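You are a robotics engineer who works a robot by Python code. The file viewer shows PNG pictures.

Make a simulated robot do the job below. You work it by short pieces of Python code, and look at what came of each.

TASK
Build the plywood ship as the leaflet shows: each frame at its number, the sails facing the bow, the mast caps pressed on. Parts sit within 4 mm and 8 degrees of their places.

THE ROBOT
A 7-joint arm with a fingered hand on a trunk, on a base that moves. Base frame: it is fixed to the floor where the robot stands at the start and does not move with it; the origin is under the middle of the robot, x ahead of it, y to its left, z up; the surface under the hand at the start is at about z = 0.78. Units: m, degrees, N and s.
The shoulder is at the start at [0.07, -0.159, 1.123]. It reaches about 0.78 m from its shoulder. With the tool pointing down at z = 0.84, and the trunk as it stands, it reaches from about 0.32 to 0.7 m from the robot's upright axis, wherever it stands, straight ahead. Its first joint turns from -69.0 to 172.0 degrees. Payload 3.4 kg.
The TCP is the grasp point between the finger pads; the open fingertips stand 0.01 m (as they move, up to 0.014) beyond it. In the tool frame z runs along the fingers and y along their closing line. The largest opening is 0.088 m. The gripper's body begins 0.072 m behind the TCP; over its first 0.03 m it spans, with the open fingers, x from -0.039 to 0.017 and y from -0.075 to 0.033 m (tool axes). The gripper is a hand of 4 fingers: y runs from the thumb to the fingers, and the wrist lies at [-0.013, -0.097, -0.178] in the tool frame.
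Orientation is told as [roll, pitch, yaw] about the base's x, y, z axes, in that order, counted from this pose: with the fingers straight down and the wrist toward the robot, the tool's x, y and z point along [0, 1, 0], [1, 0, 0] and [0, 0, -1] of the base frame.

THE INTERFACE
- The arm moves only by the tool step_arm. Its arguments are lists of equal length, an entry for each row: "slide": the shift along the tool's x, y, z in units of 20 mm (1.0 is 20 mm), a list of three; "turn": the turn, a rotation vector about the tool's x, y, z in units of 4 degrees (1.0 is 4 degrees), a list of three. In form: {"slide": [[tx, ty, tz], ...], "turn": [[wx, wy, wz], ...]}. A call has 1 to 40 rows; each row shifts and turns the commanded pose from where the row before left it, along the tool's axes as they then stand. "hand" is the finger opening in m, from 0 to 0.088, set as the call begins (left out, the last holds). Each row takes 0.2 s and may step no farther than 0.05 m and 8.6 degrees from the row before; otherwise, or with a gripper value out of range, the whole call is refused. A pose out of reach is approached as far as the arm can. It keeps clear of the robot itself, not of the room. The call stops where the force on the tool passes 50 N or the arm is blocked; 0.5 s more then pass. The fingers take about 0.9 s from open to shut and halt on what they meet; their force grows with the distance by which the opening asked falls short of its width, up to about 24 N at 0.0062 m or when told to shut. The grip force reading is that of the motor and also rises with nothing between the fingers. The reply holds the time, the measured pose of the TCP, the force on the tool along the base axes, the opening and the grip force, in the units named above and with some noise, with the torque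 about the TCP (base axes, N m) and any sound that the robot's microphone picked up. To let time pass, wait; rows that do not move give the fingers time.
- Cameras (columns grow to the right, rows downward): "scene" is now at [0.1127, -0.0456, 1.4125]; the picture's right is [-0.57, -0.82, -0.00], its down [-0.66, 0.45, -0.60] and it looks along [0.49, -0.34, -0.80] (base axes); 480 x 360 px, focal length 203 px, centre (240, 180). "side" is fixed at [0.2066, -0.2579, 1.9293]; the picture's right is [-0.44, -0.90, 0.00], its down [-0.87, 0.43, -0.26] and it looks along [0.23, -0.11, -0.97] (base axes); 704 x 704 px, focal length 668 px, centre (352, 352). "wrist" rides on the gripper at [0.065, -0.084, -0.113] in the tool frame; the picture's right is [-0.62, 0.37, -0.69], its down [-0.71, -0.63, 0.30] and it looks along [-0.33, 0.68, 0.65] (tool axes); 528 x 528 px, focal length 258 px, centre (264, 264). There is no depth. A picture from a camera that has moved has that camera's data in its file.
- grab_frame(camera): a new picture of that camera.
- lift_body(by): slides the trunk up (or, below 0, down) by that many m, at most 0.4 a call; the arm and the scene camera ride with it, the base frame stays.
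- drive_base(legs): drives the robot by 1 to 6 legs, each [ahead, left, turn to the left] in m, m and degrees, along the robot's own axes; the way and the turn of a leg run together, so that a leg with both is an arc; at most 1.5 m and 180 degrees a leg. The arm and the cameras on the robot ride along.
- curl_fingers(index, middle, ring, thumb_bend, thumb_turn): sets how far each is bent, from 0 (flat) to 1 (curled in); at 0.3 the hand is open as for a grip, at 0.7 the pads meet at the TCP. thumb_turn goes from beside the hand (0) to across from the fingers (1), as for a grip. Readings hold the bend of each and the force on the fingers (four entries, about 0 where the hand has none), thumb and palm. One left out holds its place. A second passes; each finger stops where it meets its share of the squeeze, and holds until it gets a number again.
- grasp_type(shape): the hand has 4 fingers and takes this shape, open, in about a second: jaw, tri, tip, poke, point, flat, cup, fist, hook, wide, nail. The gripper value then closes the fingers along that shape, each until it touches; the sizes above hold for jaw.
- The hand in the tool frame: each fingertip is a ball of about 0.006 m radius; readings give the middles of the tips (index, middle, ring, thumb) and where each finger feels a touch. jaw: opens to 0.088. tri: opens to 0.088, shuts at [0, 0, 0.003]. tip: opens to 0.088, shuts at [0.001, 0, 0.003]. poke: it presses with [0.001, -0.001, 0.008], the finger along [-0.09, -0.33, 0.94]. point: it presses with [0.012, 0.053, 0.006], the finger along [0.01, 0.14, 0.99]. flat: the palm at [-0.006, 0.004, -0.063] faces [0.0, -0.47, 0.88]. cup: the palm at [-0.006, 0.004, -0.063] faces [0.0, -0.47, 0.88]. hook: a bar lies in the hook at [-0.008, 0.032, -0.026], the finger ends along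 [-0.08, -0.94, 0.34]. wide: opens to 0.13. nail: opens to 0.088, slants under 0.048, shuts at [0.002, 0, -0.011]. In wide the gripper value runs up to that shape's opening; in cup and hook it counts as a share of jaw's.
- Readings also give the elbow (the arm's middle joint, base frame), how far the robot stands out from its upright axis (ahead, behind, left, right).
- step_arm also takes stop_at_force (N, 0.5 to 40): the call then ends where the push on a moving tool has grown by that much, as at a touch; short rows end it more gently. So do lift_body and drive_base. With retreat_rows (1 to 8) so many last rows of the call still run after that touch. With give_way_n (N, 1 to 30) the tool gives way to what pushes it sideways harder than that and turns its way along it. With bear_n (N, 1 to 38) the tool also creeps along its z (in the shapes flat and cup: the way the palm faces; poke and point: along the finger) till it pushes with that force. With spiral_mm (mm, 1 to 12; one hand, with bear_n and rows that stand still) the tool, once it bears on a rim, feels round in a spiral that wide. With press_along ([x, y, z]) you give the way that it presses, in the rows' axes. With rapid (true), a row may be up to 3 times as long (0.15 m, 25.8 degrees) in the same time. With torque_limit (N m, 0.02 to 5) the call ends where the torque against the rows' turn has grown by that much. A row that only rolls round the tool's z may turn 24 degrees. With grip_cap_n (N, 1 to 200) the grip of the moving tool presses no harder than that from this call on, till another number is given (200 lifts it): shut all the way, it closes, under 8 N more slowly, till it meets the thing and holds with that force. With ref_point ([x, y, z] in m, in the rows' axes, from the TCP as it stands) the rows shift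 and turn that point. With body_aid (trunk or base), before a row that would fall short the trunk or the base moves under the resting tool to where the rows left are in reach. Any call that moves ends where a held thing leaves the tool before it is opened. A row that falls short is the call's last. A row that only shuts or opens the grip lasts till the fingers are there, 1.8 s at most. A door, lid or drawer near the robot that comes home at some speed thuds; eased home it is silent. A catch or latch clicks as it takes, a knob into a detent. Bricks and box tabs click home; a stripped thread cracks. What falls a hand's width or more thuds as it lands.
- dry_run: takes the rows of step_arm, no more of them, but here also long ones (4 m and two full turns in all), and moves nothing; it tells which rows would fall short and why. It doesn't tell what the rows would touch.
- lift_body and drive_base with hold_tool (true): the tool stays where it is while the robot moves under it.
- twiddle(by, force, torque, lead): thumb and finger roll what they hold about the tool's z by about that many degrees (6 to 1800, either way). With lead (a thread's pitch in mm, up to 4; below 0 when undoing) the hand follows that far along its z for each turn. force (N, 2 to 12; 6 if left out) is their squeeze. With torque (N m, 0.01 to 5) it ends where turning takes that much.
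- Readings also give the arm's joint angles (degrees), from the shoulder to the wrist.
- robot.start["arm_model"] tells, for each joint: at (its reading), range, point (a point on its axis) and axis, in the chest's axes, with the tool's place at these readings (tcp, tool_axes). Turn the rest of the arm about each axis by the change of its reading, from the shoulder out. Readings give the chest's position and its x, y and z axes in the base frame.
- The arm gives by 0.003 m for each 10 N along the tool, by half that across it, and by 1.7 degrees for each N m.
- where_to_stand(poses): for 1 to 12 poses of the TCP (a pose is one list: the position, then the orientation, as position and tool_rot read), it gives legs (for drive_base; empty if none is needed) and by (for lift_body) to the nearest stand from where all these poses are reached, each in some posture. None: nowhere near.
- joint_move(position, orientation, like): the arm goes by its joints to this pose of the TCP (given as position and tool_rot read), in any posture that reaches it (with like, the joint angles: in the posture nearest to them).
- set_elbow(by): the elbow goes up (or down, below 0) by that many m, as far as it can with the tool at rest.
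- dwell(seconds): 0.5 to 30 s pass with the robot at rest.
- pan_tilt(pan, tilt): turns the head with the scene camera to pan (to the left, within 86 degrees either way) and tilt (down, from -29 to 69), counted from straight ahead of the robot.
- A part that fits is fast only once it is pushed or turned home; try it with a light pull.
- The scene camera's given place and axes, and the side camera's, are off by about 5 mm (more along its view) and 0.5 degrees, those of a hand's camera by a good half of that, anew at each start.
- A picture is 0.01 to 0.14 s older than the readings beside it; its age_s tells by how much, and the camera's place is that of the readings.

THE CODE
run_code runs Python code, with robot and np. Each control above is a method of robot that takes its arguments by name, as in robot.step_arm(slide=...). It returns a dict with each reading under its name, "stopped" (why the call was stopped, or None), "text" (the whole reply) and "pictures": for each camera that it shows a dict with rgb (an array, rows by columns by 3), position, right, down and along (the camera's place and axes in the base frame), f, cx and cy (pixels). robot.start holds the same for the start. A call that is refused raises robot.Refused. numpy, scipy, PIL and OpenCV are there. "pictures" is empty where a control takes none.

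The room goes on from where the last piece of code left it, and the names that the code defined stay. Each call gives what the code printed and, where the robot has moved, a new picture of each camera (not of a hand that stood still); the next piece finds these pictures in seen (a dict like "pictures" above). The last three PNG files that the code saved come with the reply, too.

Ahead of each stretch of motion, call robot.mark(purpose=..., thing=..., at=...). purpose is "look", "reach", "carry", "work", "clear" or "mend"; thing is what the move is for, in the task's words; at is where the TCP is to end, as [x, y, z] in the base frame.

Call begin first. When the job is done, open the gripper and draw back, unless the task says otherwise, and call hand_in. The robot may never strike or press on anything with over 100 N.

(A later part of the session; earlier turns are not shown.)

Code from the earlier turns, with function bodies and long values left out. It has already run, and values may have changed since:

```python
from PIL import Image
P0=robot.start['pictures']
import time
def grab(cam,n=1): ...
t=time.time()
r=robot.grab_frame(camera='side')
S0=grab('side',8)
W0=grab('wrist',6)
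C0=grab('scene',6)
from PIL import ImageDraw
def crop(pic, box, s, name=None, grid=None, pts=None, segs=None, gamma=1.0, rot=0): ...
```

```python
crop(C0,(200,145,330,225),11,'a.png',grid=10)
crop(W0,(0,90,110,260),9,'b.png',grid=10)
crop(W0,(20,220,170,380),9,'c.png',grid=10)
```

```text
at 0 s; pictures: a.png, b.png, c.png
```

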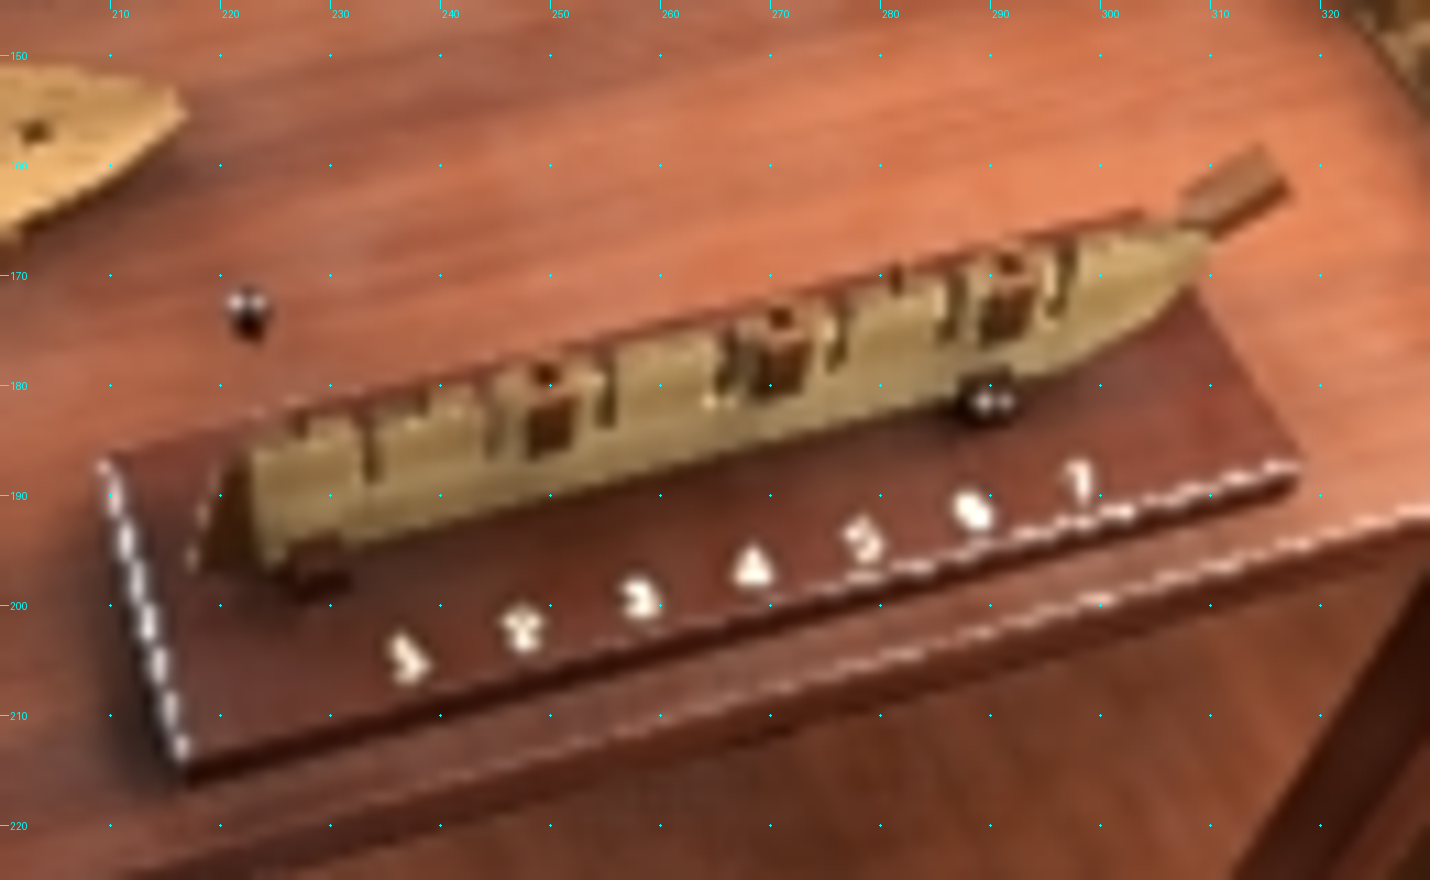

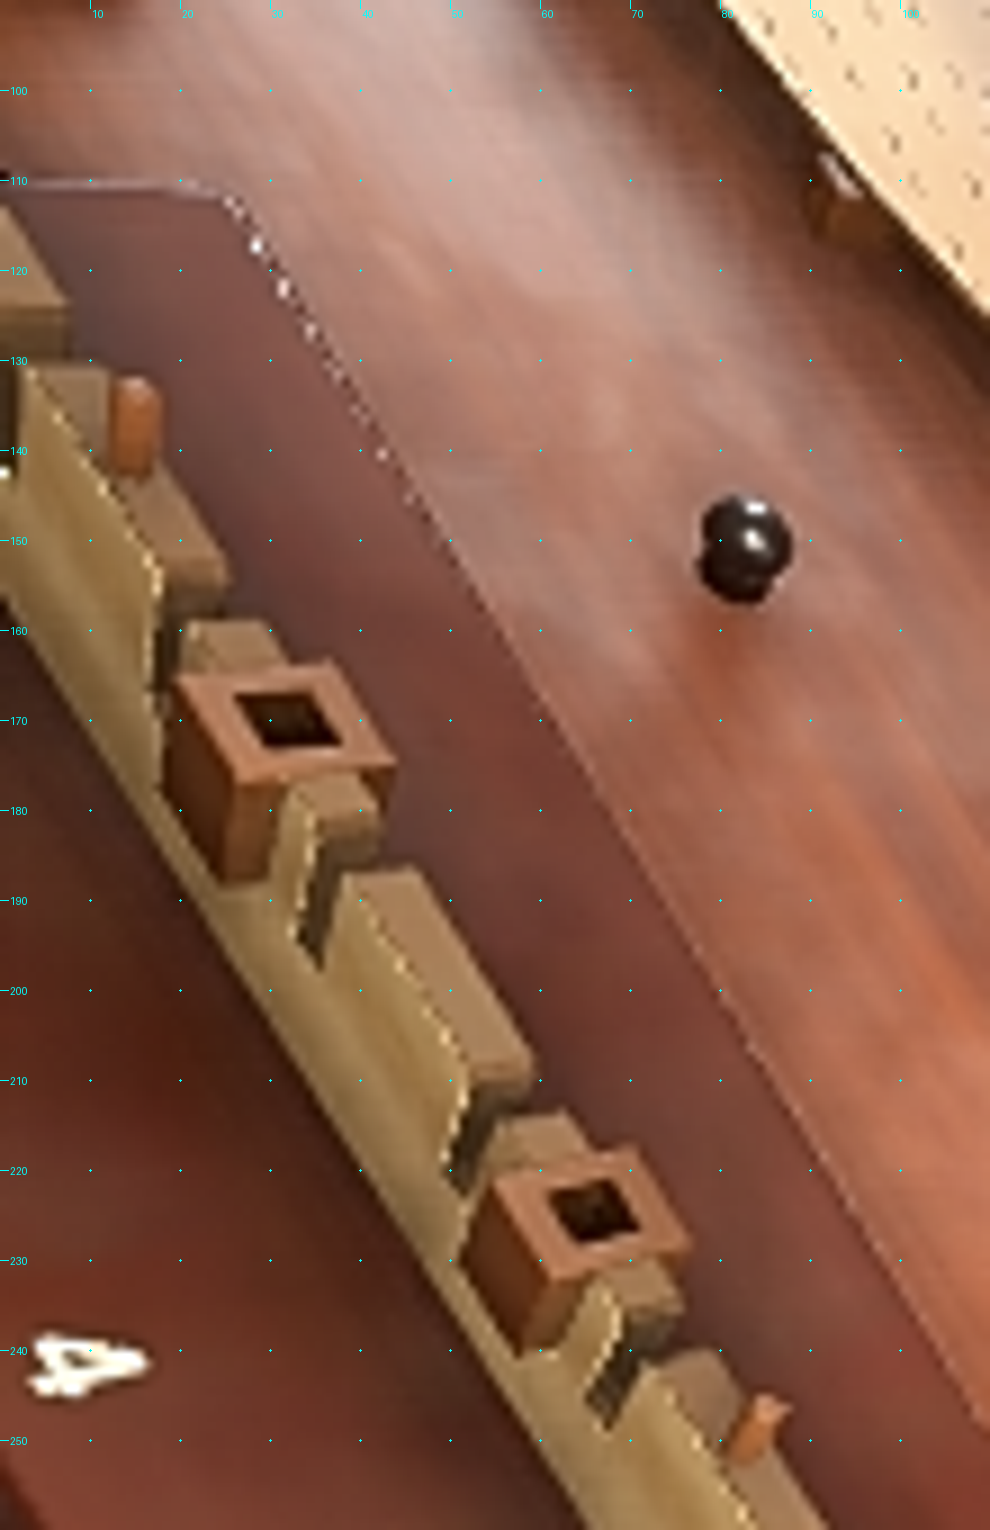

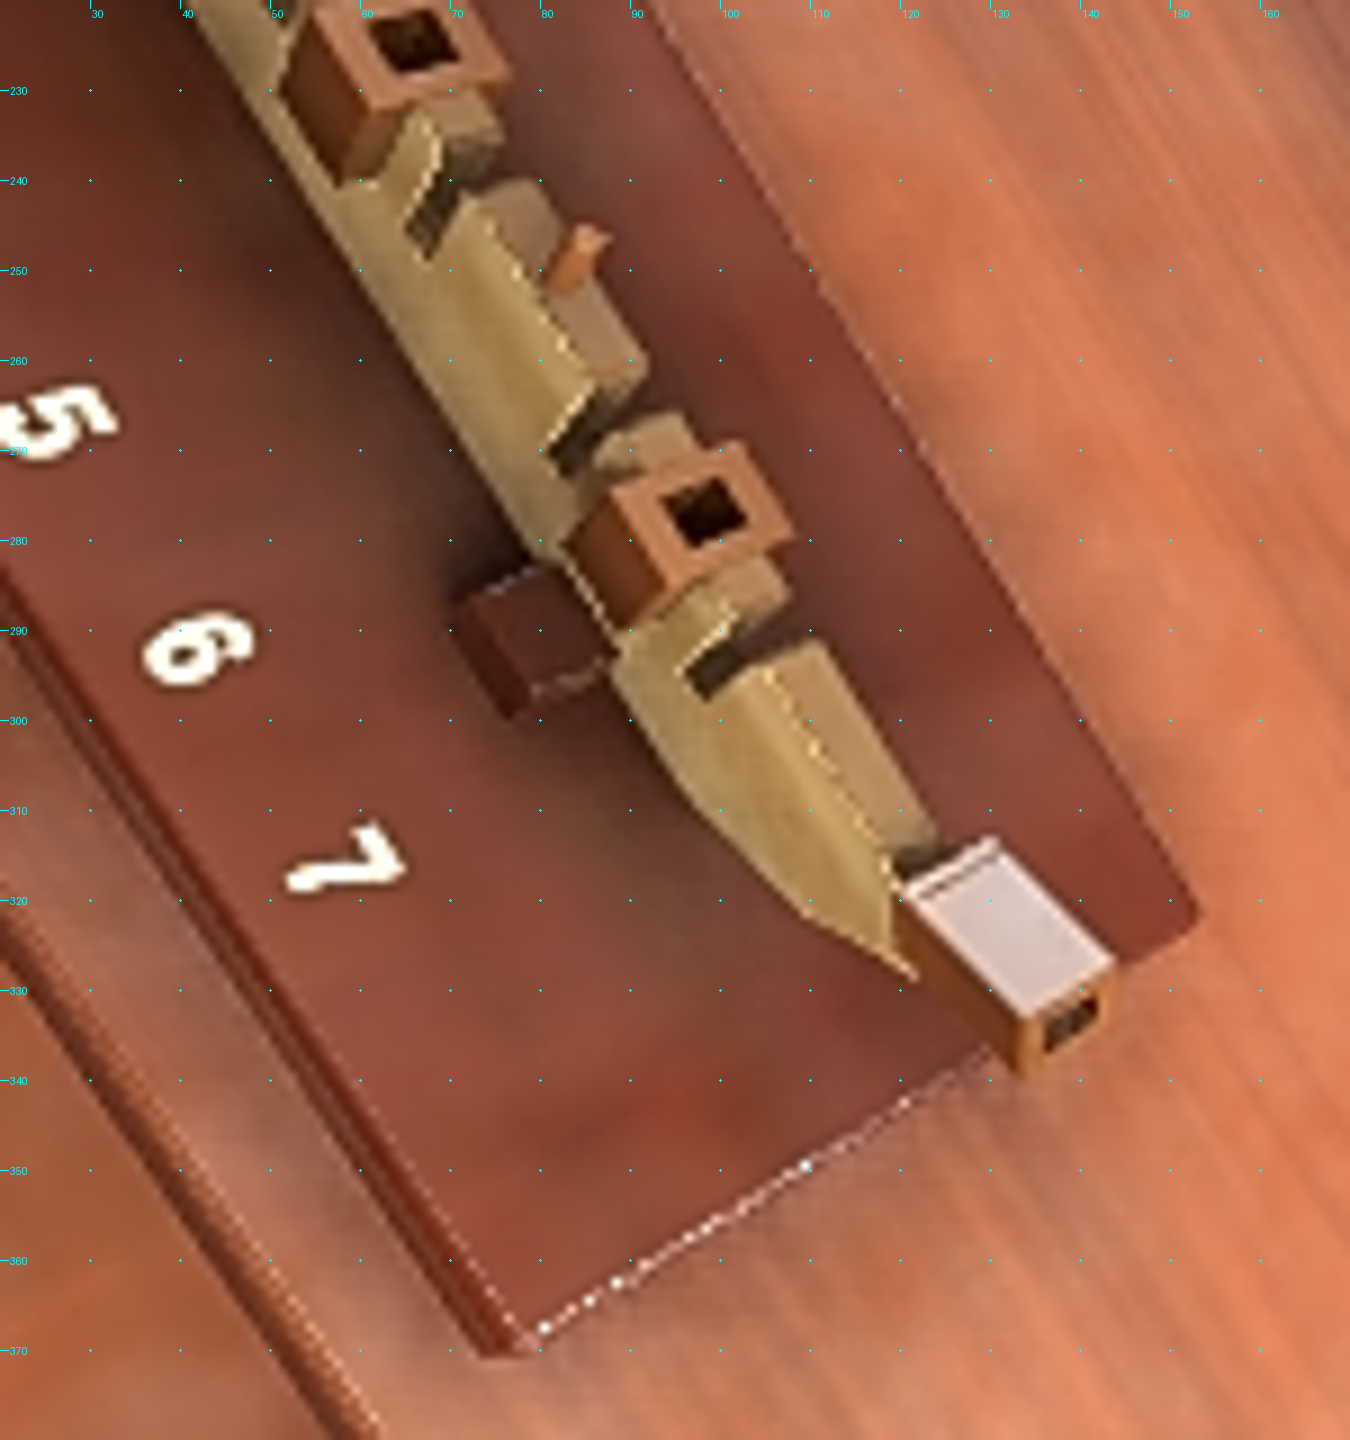

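```python
from scipy.spatial.transform import Rotation as Rot
from scipy.optimize import least_squares
np.set_printoptions(precision=4,suppress=True,linewidth=160)
def camR(p):
    M=np.array([p['right'],p['down'],p['along']],float).T
    U,_,Vt=np.linalg.svd(M); return U@Vt
def ray(p,uv):
    d=camR(p)@np.array([(uv[0]-p['cx'])/p['f'],(uv[1]-p['cy'])/p['f'],1.]); return np.array(p['position'],float),d/np.linalg.norm(d)
def proj(p,X):
    X=np.asarray(X,float); c=(X-np.array(p['position']))@camR(p)
    return np.stack([p['cx']+p['f']*c[...,0]/c[...,2],p['cy']+p['f']*c[...,1]/c[...,2]],-1)
def onz(p,uv,z):
    o,d=ray(p,uv); return o+d*(z-o[2])/d[2]
def onplane(p,uv,P,n):
    o,d=ray(p,uv); return o+d*((np.asarray(P)-o)@n)/(d@n)
def tri(obs):
    A=np.zeros((3,3));b=np.zeros(3)
    for p,uv in obs:
        o,d=ray(p,uv); M=np.eye(3)-np.outer(d,d); A+=M;b+=M@o
    X=np.linalg.solve(A,b)
    X=least_squares(lambda X:np.concatenate([proj(p,X)-np.array(uv) for p,uv in obs]),X).x
    return X,[np.round(proj(p,X)-np.array(uv),1).tolist() for p,uv in obs]
F={ 'm1':((313.7,389.3),(249.6,179.1),(31.9,169.9)),
 'm2':((360.4,382.6),(270.9,173.9),(66.0,224.5)),
 'm3':((406.8,376.2),(291.8,169.0),(98.3,276.9)),
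 'n4':((353.0,418.3),(268.5,196.5),(9.0,241.6)),
 'n6':((397.3,412.1),(288.4,191.4),(42.0,292.0)),
 'n7':((419.0,408.5),(298.1,188.7),(59.3,315.8)),
 'cap1':((268.5,341.6),(222.5,173.0),(83.0,150.0)),
 'cFR':((463.8,410.3),(318,187.2),(78.5,369.0)),
 'cBL':((236.3,374.5),(209.0,186.7),(24.7,110.8)),
}
for k,(s,c,w) in F.items():
    print(k,*tri([(S0,s),(C0,c),(W0,w)]))
    print('     ',*tri([(S0,s),(W0,w)]), '   ',*tri([(C0,c),(W0,w)]))
```

```text
m1 [ 0.4268 -0.2986  0.8774] [[0.3, 1.1], [-0.2, 0.6], [0.8, -0.4]]
      [ 0.4274 -0.298   0.8756] [[-0.1, 1.1], [0.7, -0.2]]     [ 0.425  -0.2994  0.8794] [[0.4, 0.5], [0.1, -0.2]]
m2 [ 0.4034 -0.3703  0.8786] [[0.2, 1.1], [-0.1, 0.5], [0.8, -0.4]]
      [ 0.404  -0.37    0.8764] [[-0.2, 1.1], [0.7, -0.1]]     [ 0.4018 -0.3706  0.8805] [[0.3, 0.4], [0.1, -0.2]]
m3 [ 0.3794 -0.4417  0.8802] [[0.1, 1.1], [-0.3, 0.4], [0.8, -0.3]]
      [ 0.3806 -0.4418  0.8762] [[-0.3, 1.0], [0.7, -0.0]]     [ 0.3776 -0.4415  0.883 ] [[0.2, 0.2], [0.0, -0.1]]
n4 [ 0.3661 -0.339   0.8144] [[0.3, 1.0], [0.0, 0.4], [0.6, -0.5]]
      [ 0.3664 -0.3387  0.8127] [[0.1, 1.0], [0.5, -0.3]]     [ 0.3651 -0.3394  0.8156] [[0.3, 0.3], [0.1, -0.1]]
n6 [ 0.3427 -0.4101  0.8165] [[0.0, 0.8], [0.1, 0.1], [0.4, -0.2]]
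      [ 0.3427 -0.4101  0.8162] [[0.0, 0.8], [0.4, -0.2]]     [ 0.3422 -0.41    0.8168] [[0.1, 0.1], [0.0, -0.1]]
n7 [ 0.3324 -0.4458  0.8172] [[0.0, 0.4], [-0.2, -0.1], [0.2, -0.1]]
      [ 0.3325 -0.4458  0.817 ] [[-0.0, 0.4], [0.2, -0.1]]     [ 0.3321 -0.4457  0.8175] [[-0.1, -0.1], [-0.0, 0.0]]
cap1 [ 0.555  -0.2664  0.8004] [[-0.1, 1.2], [-0.1, 0.7], [1.2, -0.3]]
      [ 0.5557 -0.2659  0.7986] [[-0.4, 1.3], [1.1, -0.1]]     [ 0.5519 -0.2669  0.8028] [[0.4, 0.7], [0.3, -0.3]]
cFR [ 0.2972 -0.5113  0.816 ] [[-0.7, 0.3], [0.1, -0.3], [0.3, 0.4]]
      [ 0.2953 -0.5084  0.833 ] [[0.0, 0.3], [0.2, -0.1]]     [ 0.2974 -0.5108  0.8149] [[-0.1, -0.1], [-0.0, 0.1]]
cBL [ 0.5226 -0.1918  0.8103] [[-0.3, 1.6], [0.3, 0.1], [1.2, -0.3]]
      [ 0.5224 -0.192   0.8106] [[-0.2, 1.7], [1.1, -0.3]]     [ 0.5218 -0.1911  0.8094] [[0.3, 0.5], [0.2, -0.2]]
at 0 s; pictures: none, as the robot has not moved
```

```python
crop(C0,(125,140,225,228),13,'a.png',grid=10)
crop(S0,(85,260,270,340),8,'b.png',grid=10)
crop(W0,(0,0,150,160),8,'c.png',grid=10)
```

```text
at 0 s; pictures: a.png, b.png, c.png
```

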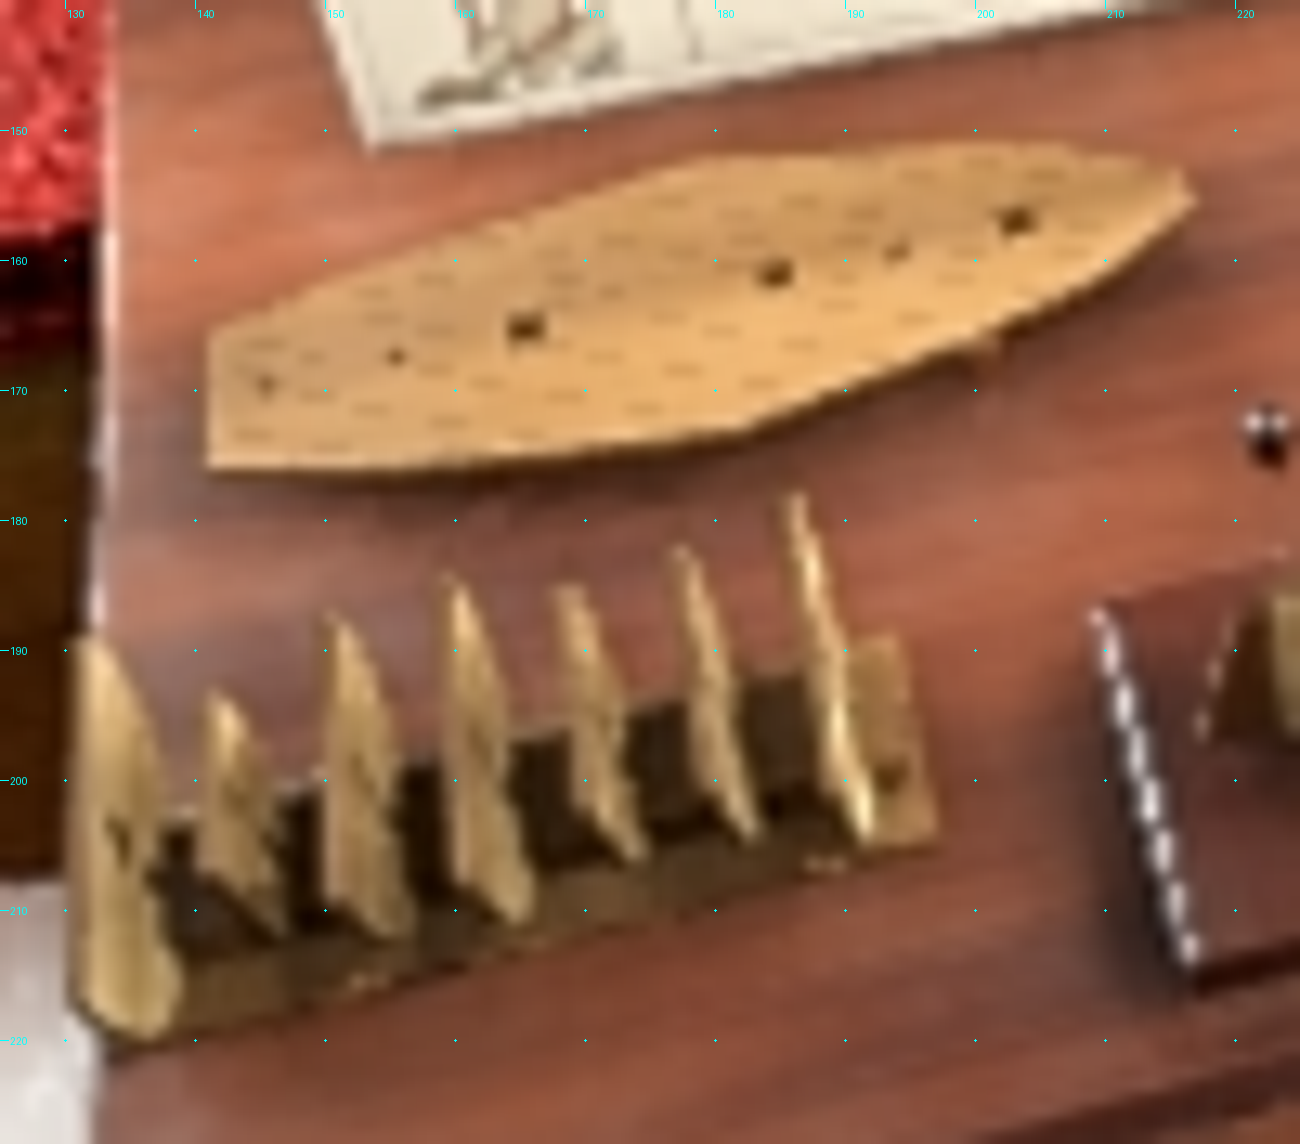

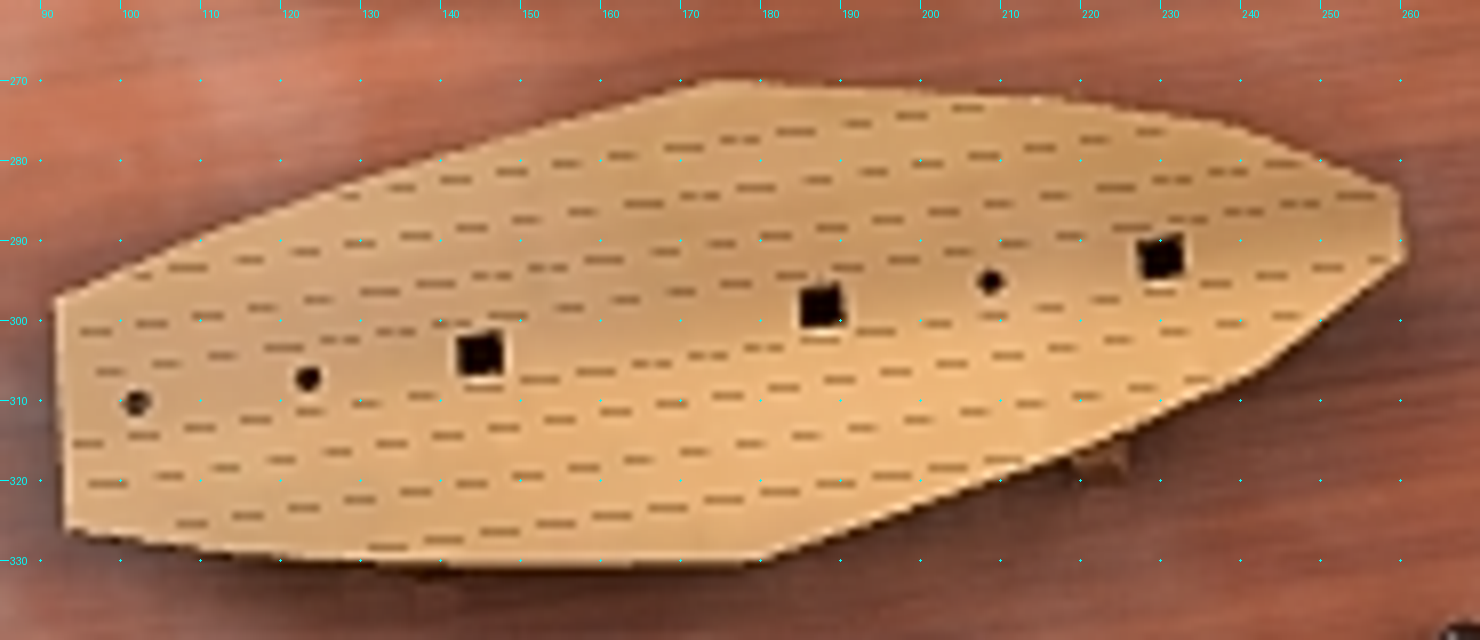

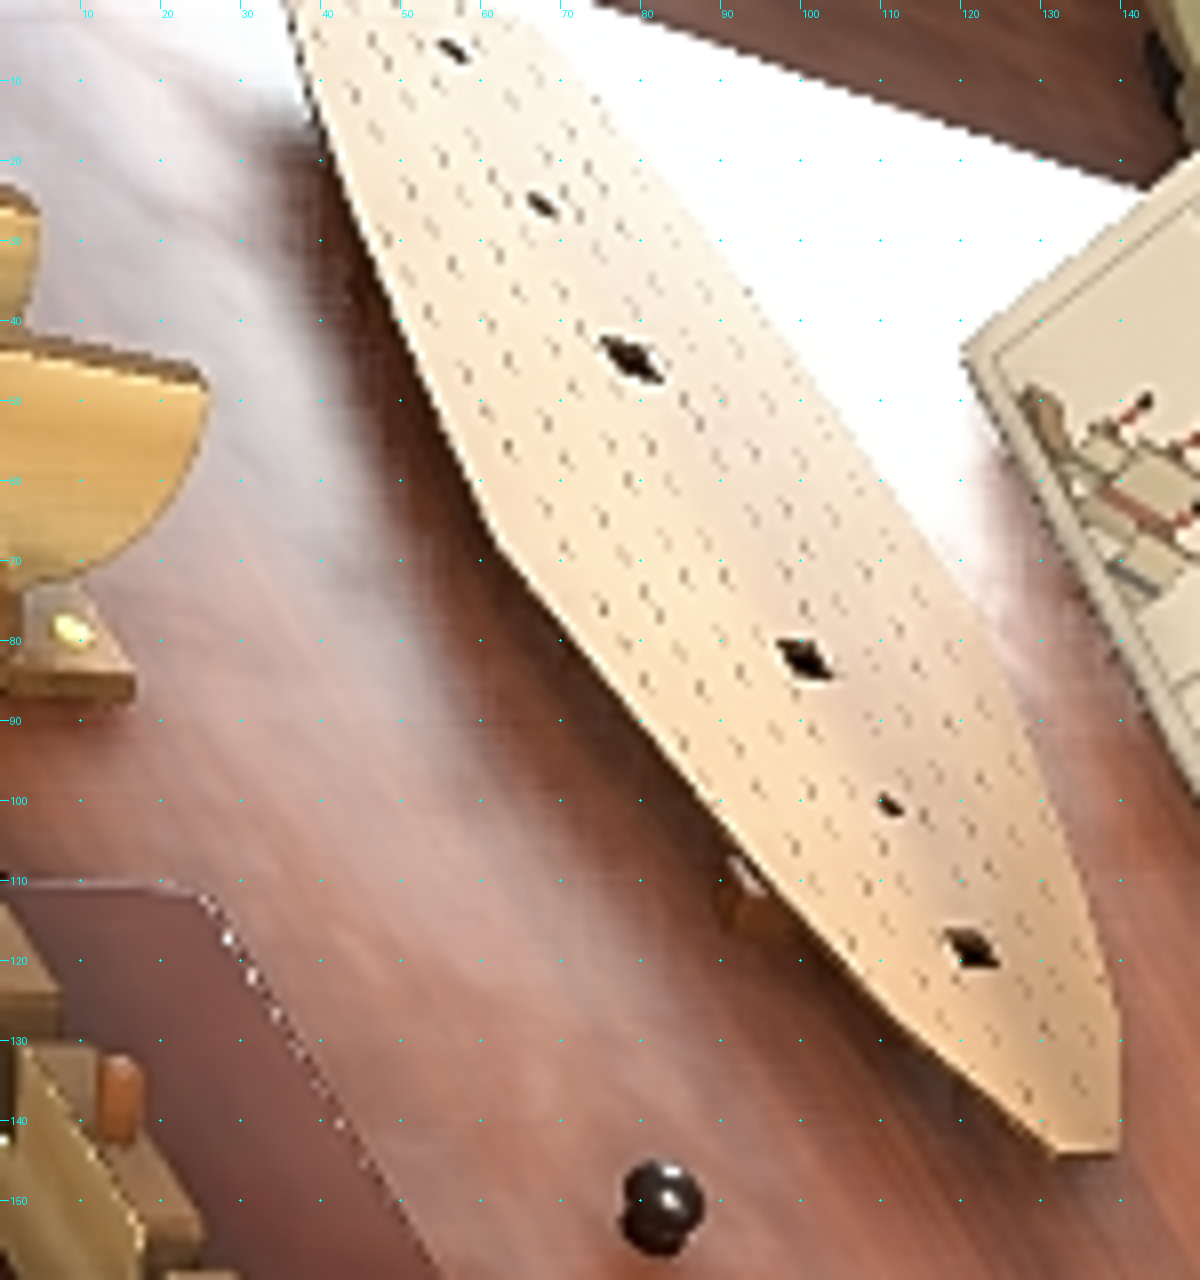

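```python
F.update({'dh1':((102.0,310.2),(145.4,169.5),(56.5,6.2)),
'dh2':((123.5,307.2),(155.4,167.4),(67.6,25.5)),
'ds1':((145.0,304.2),(165.4,165.1),(78.8,44.9)),
'ds2':((187.6,298.1),(184.6,161.0),(100.5,82.5)),
'dh3':((208.8,295.1),(194.0,159.3),(111.3,100.6)),
'ds3':((230.1,292.1),(203.2,157.0),(121.4,118.5)),
'f7B':((187.3,357.2),(186.5,177.8),(26.0,48.0)),
'f6B':((169.6,366.0),(177.8,182.0),(4.8,26.0)),
})
for k in ['dh1','dh2','ds1','ds2','dh3','ds3','f7B','f6B']:
    s,c,w=F[k]; print(k,*tri([(S0,s),(C0,c),(W0,w)]))
fr_side=[((77.6,370.0),(80.7,435.0)),((96.5,383.7),(97.7,415.3)),((113.7,371.0),(116.3,422.8)),((132.0,366.6),(135.2,421.8)),((150.3,370.3),(153.3,413.0)),((168.3,366.0),(171.4,412.0)),((186.1,357.2),(190.5,415.8))]
for z in (0.845,):
  for a,b in fr_side:
    A=onz(S0,a,z);B=onz(S0,b,z); print((A+B)/2,np.linalg.norm(A-B),np.degrees(np.arctan2(*(A-B)[[1,0]])))
# deck outline
zd=0.815
for uv in [(91.7,297.3),(93,325.8),(173.5,269.8),(180.5,330),(217,272),(238,275.4),(242.5,306.3),(259.7,283.7),(260.7,292.6)]:
    print(uv,onz(S0,uv,zd))
```

```text
dh1 [ 0.7353 -0.0264  0.8071] [[-0.1, 1.4], [-0.3, 0.6], [1.5, -0.3]]
dh2 [ 0.7235 -0.0624  0.8074] [[-0.2, 1.4], [-0.2, 0.6], [1.5, -0.3]]
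ds1 [ 0.7121 -0.0987  0.8074] [[-0.1, 1.3], [-0.3, 0.7], [1.5, -0.3]]
ds2 [ 0.6897 -0.1706  0.8068] [[-0.2, 1.2], [-0.3, 0.7], [1.5, -0.2]]
dh3 [ 0.6784 -0.2066  0.8069] [[-0.2, 1.1], [-0.3, 0.3], [1.2, -0.1]]
ds3 [ 0.6664 -0.2426  0.8076] [[-0.3, 1.2], [-0.3, 0.5], [1.5, -0.1]]
f7B [ 0.5744 -0.1336  0.8505] [[0.0, 1.4], [-0.5, 0.2], [1.1, -0.3]]
f6B [ 0.5736 -0.1014  0.8504] [[0.0, 1.4], [-0.2, 0.4], [1.1, -0.4]]
[0.5869 0.0552 0.845 ] 0.10973598399745227 -17.635483928614345
[0.578  0.0271 0.845 ] 0.0533428951527301 -18.56248988870117
[ 0.5693 -0.001   0.845 ] 0.08768552035106568 -18.274977018409135
[ 0.56   -0.0302  0.845 ] 0.09364526778844919 -18.24946007064155
[ 0.5505 -0.0587  0.845 ] 0.07263166714257598 -17.967526396427044
[ 0.5415 -0.0871  0.845 ] 0.0783019533316691 -18.518599733309518
[ 0.5321 -0.1162  0.845 ] 0.0999556607550653 -18.49644546587463
(91.7, 297.3) [ 0.7643 -0.0213  0.815 ]
(93, 325.8) [ 0.7139 -0.0048  0.815 ]
(173.5, 269.8) [ 0.7486 -0.1704  0.815 ]
(180.5, 330) [ 0.6393 -0.1387  0.815 ]
(217, 272) [ 0.7104 -0.2383  0.815 ]
(238, 275.4) [ 0.6879 -0.2693  0.815 ]
(242.5, 306.3) [ 0.6314 -0.253   0.815 ]
(259.7, 283.7) [ 0.6565 -0.2974  0.815 ]
(260.7, 292.6) [ 0.6405 -0.2922  0.815 ]
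at 0 s; pictures: none, as the robot has not moved
```

```python
R0=np.array([[0,1,0],[1,0,0],[0,0,-1]],float).T
def RPY(r,p,y): return Rot.from_euler('xyz',[r,p,y],degrees=True).as_matrix()@R0
def toRPY(R): return Rot.from_matrix(R@R0.T).as_euler('xyz',degrees=True)
YAW=-108.3
U=np.array([np.cos(np.radians(YAW)),np.sin(np.radians(YAW)),0]); V=np.array([-U[1],U[0],0]); Z=np.array([0,0,1.])
print(U,V)
class St: pass
st=St(); st.last=robot.start; st.p=np.array(robot.start['position'],float); st.R=RPY(*robot.start['tool_rot']); st.log=[]
def rows_from(poses,p,R):
    sl=[];tu=[]
    for q,Q in poses:
        sl.append((R.T@(q-p)/0.02).tolist()); tu.append((Rot.from_matrix(R.T@Q).as_rotvec(degrees=True)/4).tolist()); p,R=q,Q
    return sl,tu
def path(p,R,way,vmax=0.035,wmax=7.0,blend=0.03,nmin=2,ease=True):
    """way: list of (pos,R or None). Rounded corners, eased speed. returns list of poses per row"""
    P=[np.array(p,float)]+[np.array(w[0],float) for w in way]
    Rs=[R]
    for w in way: Rs.append(Rs[-1] if w[1] is None else w[1])
    def slerp(A,B,t): return A@Rot.from_rotvec(t*Rot.from_matrix(A.T@B).as_rotvec()).as_matrix()
    n=len(P)-1
    def at(s):
        i=min(int(s),n-1);t=s-i
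        return P[i]+(P[i+1]-P[i])*t, slerp(Rs[i],Rs[i+1],t)
    L=[np.linalg.norm(P[i+1]-P[i])+1e-9 for i in range(n)]
    bl=blend if isinstance(blend,(list,tuple)) else [blend]*(n-1)
    dense=[];s0=0
    for i in range(n):
        if i<n-1:
            a=min(0.5 if i>0 else 0.9,bl[i]/L[i]); b=min(0.5 if i<n-2 else 0.9,bl[i]/L[i+1])
        else: a=b=0
        for s in np.linspace(s0,i+1-a,30): dense.append(at(s))
        if i<n-1:
            A,RA=at(i+1-a);B,RB=at(i+1+b);C,RC=P[i+1],Rs[i+1]
            for t in np.linspace(0,1,20)[1:-1]:
                dense.append(((1-t)**2*A+2*t*(1-t)*C+t*t*B, slerp(slerp(RA,RC,t),slerp(RC,RB,t),t)))
            s0=i+1+b
    c=[0]
    for (a,A),(b,B) in zip(dense[:-1],dense[1:]):
        c.append(c[-1]+max(np.linalg.norm(b-a)/vmax,np.degrees(Rot.from_matrix(A.T@B).magnitude())/wmax)+1e-9)
    c=np.array(c);T=c[-1]
    ramp=min(2.5,T) if ease else 0
    N=max(nmin,int(np.ceil(T+ramp)))
    tt=np.linspace(0,N,N*20+1); v=np.minimum(1,np.minimum(tt,N-tt)/ramp) if ease and ramp>0 else np.ones_like(tt)
    S=np.concatenate([[0],np.cumsum((v[1:]+v[:-1])/2)]);S=S/S[-1]*T
    out=[]
    for k in range(1,N+1):
        s=S[k*20];j=min(max(np.searchsorted(c,s)-1,0),len(c)-2);t=(s-c[j])/(c[j+1]-c[j])
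        out.append((dense[j][0]+(dense[j+1][0]-dense[j][0])*t,slerp(dense[j][1],dense[j+1][1],t)))
    out[-1]=(P[-1],Rs[-1])
    return out
def dry(way,p=None,R=None):
    sl,tu=rows_from([(np.array(a,float),b) for a,b in way],st.p,st.R)
    r=robot.dry_run(slide=sl,turn=tu); print(r['text']); return r
RF=RPY(0,0,YAW+180)
r=dry([([0.53,-0.115,0.96],RF),([0.5505,-0.0587,0.84],RF),([0.587,0.055,0.84],RF),([0.587,0.055,0.96],RF),([0.45,-0.24,0.96],RF),([0.45,-0.24,0.87],RF),([0.37,-0.46,0.87],RF)])
print(r.keys())
```

```text
[-0.314  -0.9494  0.    ] [ 0.9494 -0.314   0.    ]
every row is in reach
fingertips at the last pose, as now bent (base frame): [[0.381, -0.412, 0.869], [0.394, -0.415, 0.868], [0.408, -0.42, 0.871], [0.354, -0.508, 0.871]]
dict_keys(['stopped', 'text', 'every row is in reach', 'fingertips at the last pose, as now bent (base frame)', 'pictures'])
at 0 s; pictures: scene, wrist, side
```

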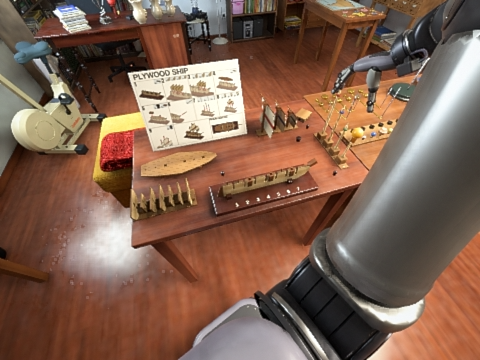

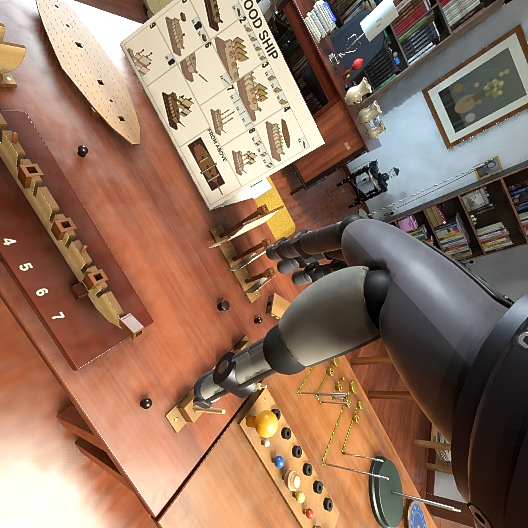

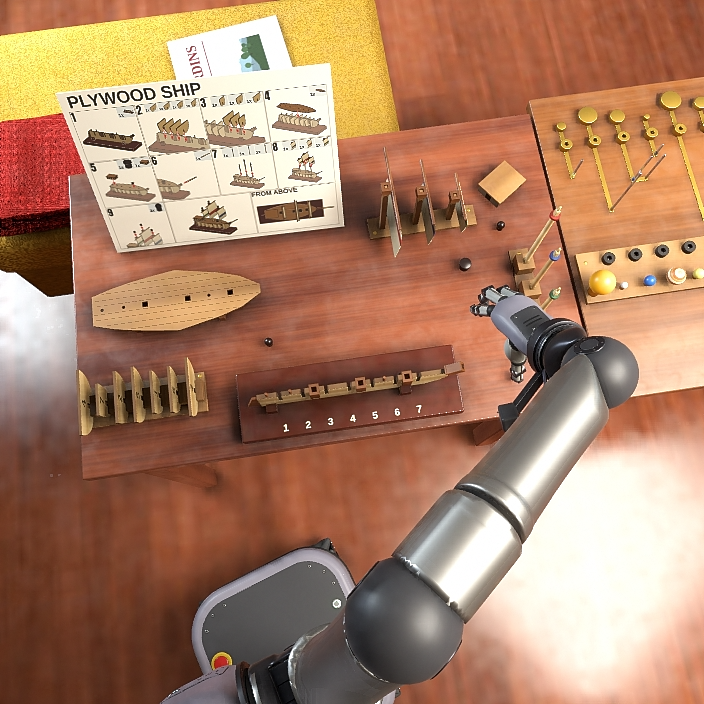

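```python
import datetime; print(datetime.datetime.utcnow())
def meas(r=None):
    r=r or st.last
    return np.array(r['position'],float),RPY(*r['tool_rot'])
def brief(r):
    p,R=meas(r)
    print('t',r['t'],'stop',r['stopped'],'pos',p,'rot',r['tool_rot'],'cmd-meas mm',np.round((st.p-p)*1000,1),'F',r['contact_force'],'M',r['moment'],'w',r['gripper_width'],'g',r['grasp_force'],'ff',r['finger forces'])
    known={'stopped','text','t','position','tool_rot','contact_force','moment','gripper_width','grasp_force','shape','bend','finger forces','fingertips','joint angles','elbow','trunk travel left (down, up)','robot x, y, heading','stands out','chest position','chest axes','head pan, tilt','pictures'}
    ex={k:v for k,v in r.items() if k not in known}
    if ex: print('   ',ex)
def run(poses,show=True,**kw):
    sl,tu=rows_from(poses,st.p,st.R)
    r=robot.step_arm(slide=sl,turn=tu,**kw)
    st.last=r
    if r['stopped'] or any(k in kw for k in('bear_n','give_way_n')): st.p,st.R=meas(r)
    else: st.p,st.R=poses[-1]
    st.log.append((r,st.p.copy(),st.R.copy()))
    if show: brief(r)
    return r
def go(way,vmax=0.035,wmax=7.0,blend=0.03,nmin=2,hold=0,**kw):
    ps=path(st.p,st.R,way,vmax,wmax,blend,nmin); ps+= [ps[-1]]*hold
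    return run(ps,**kw)
def other(fn,**kw):
    r=getattr(robot,fn)(**kw); st.last=r; st.log.append((r,st.p.copy(),st.R.copy())); brief(r); return r
robot.mark(purpose='reach',thing='frame 1',at=[0.5505,-0.0587,0.84])
r=go([([0.39,-0.40,1.00],RF)])
print(r['text'])
W1=grab('wrist',3); print({k:v for k,v in W1.items() if k!='rgb'}); print({k:v for k,v in r['pictures']['wrist'].items() if k!='rgb'})
```

```text
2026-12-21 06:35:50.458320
t 3.7 stop None pos [ 0.3913 -0.4005  1.001 ] rot [0.1, 0.3, 71.7] cmd-meas mm [-1.3  0.5 -1. ] F [-0.4, 0.9, 0.0] M [0.02, -0.05, 0.02] w 0.0875 g 0.1 ff [0.0, 0.0, 0.0, 0.1, 0.0, 0.0]
    {"joints allow a turn about the tool's z of": [120.0, -100.0]}
t: 3.7
position: [0.3913, -0.4005, 1.001]
tool_rot: [0.1, 0.3, 71.7]
contact_force: [-0.4, 0.9, 0.0]
moment: [0.02, -0.05, 0.02]
gripper_width: 0.0875
grasp_force: 0.1
shape: jaw
bend: [0.3, 0.3, 0.3, 0.3, 0.97]
finger forces: [0.0, 0.0, 0.0, 0.1, 0.0, 0.0]
fingertips: [[0.005, 0.0489, 0.002], [-0.0091, 0.05, 0.0042], [-0.0229, 0.0502, -0.0002], [-0.0007, -0.0502, 0.0006]]
joint angles: [146.1, 21.5, -46.7, 87.1, 41.8, -81.9, -139.4]
elbow: [0.2295, -0.2804, 1.3214]
joints allow a turn about the tool's z of: [120.0, -100.0]
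trunk travel left (down, up): [-0.746, 0.094]
robot x, y, heading: [-0.0012, 0.0019, 0.1]
stands out: [0.438, 0.225, 0.224, 0.552]
chest position: [0.001, -0.002, 1.1222]
chest axes: [[1.0, 0.0, -0.0004], [0.0, 1.0, 0.0016], [0.0004, -0.0016, 1.0]]
head pan, tilt: [-34.5, 53.1]
{'position': array([ 0.3028, -0.4585,  1.1146]), 'right': array([0.7081, 0.1556, 0.6888]), 'down': array([ 0.4776, -0.8241, -0.3047]), 'along': array([ 0.5202,  0.5447, -0.6578]), 'f': 258.5, 'cx': 264.0, 'cy': 264.0, 'age_s': 0.031}
Traceback (most recent call last):
  File "code9", line 29, in <module>
    W1=grab('wrist',3); print({k:v for k,v in W1.items() if k!='rgb'}); print({k:v for k,v in r['pictures']['wrist'].items() if k!='rgb'})
                                                                                              ~~~~~~~~~~~~~^^^^^^^^^
KeyError: 'wrist'
at 4 s; pictures: scene, wrist, side
```

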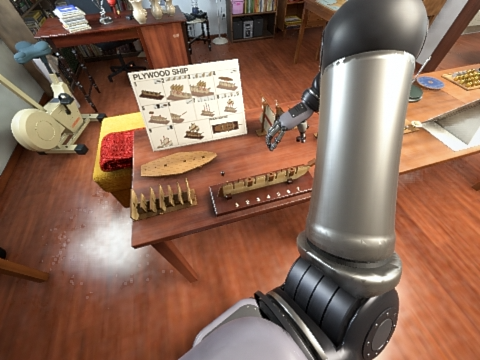

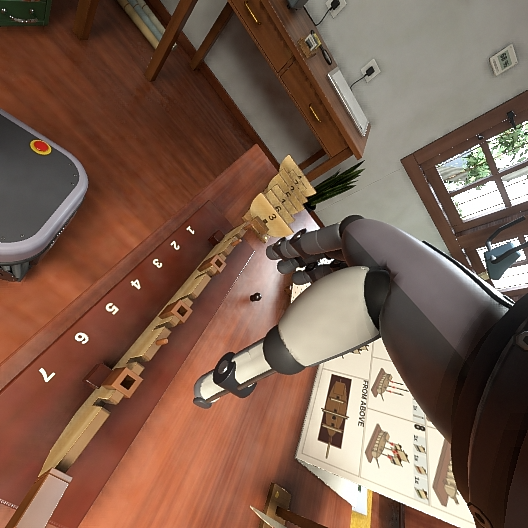

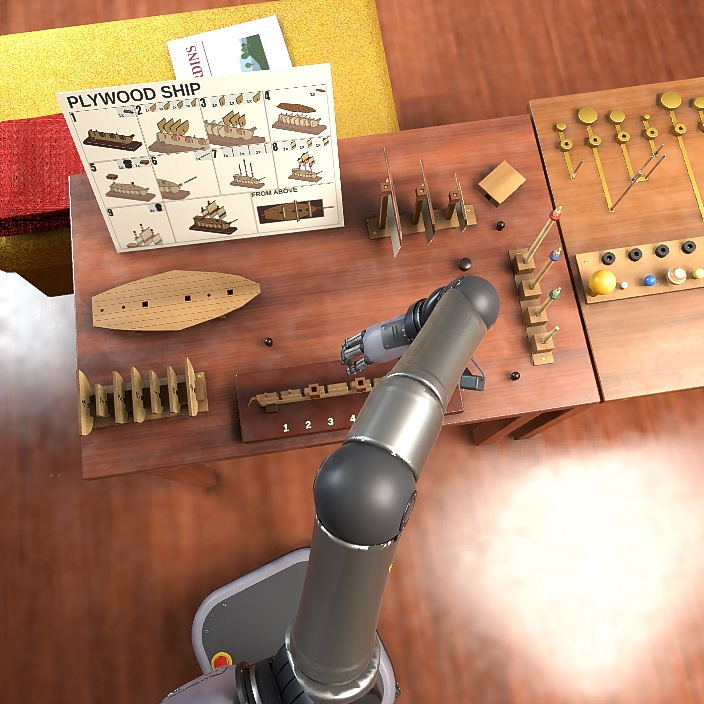

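```python
S1=grab('side',6)
crop(W1,(240,145,330,250),12,'a.png',rot=-115+180)
crop(W1,(290,330,470,528),7,'b.png',rot=100)
crop(W1,(20,210,260,528),4.5,'c.png',grid=20)
for i in range(3):
    q=robot.grab_frame(camera='wrist')['pictures']['wrist']; print(q['position'],q['right'],q['along'])
```

```text
[ 0.3028 -0.4585  1.1146] [0.7081 0.1556 0.6888] [ 0.5202  0.5447 -0.6578]
[ 0.3028 -0.4585  1.1146] [0.7081 0.1556 0.6888] [ 0.5202  0.5447 -0.6578]
[ 0.3028 -0.4585  1.1146] [0.7081 0.1556 0.6888] [ 0.5202  0.5447 -0.6578]
at 4 s; pictures: a.png, b.png, c.png
```

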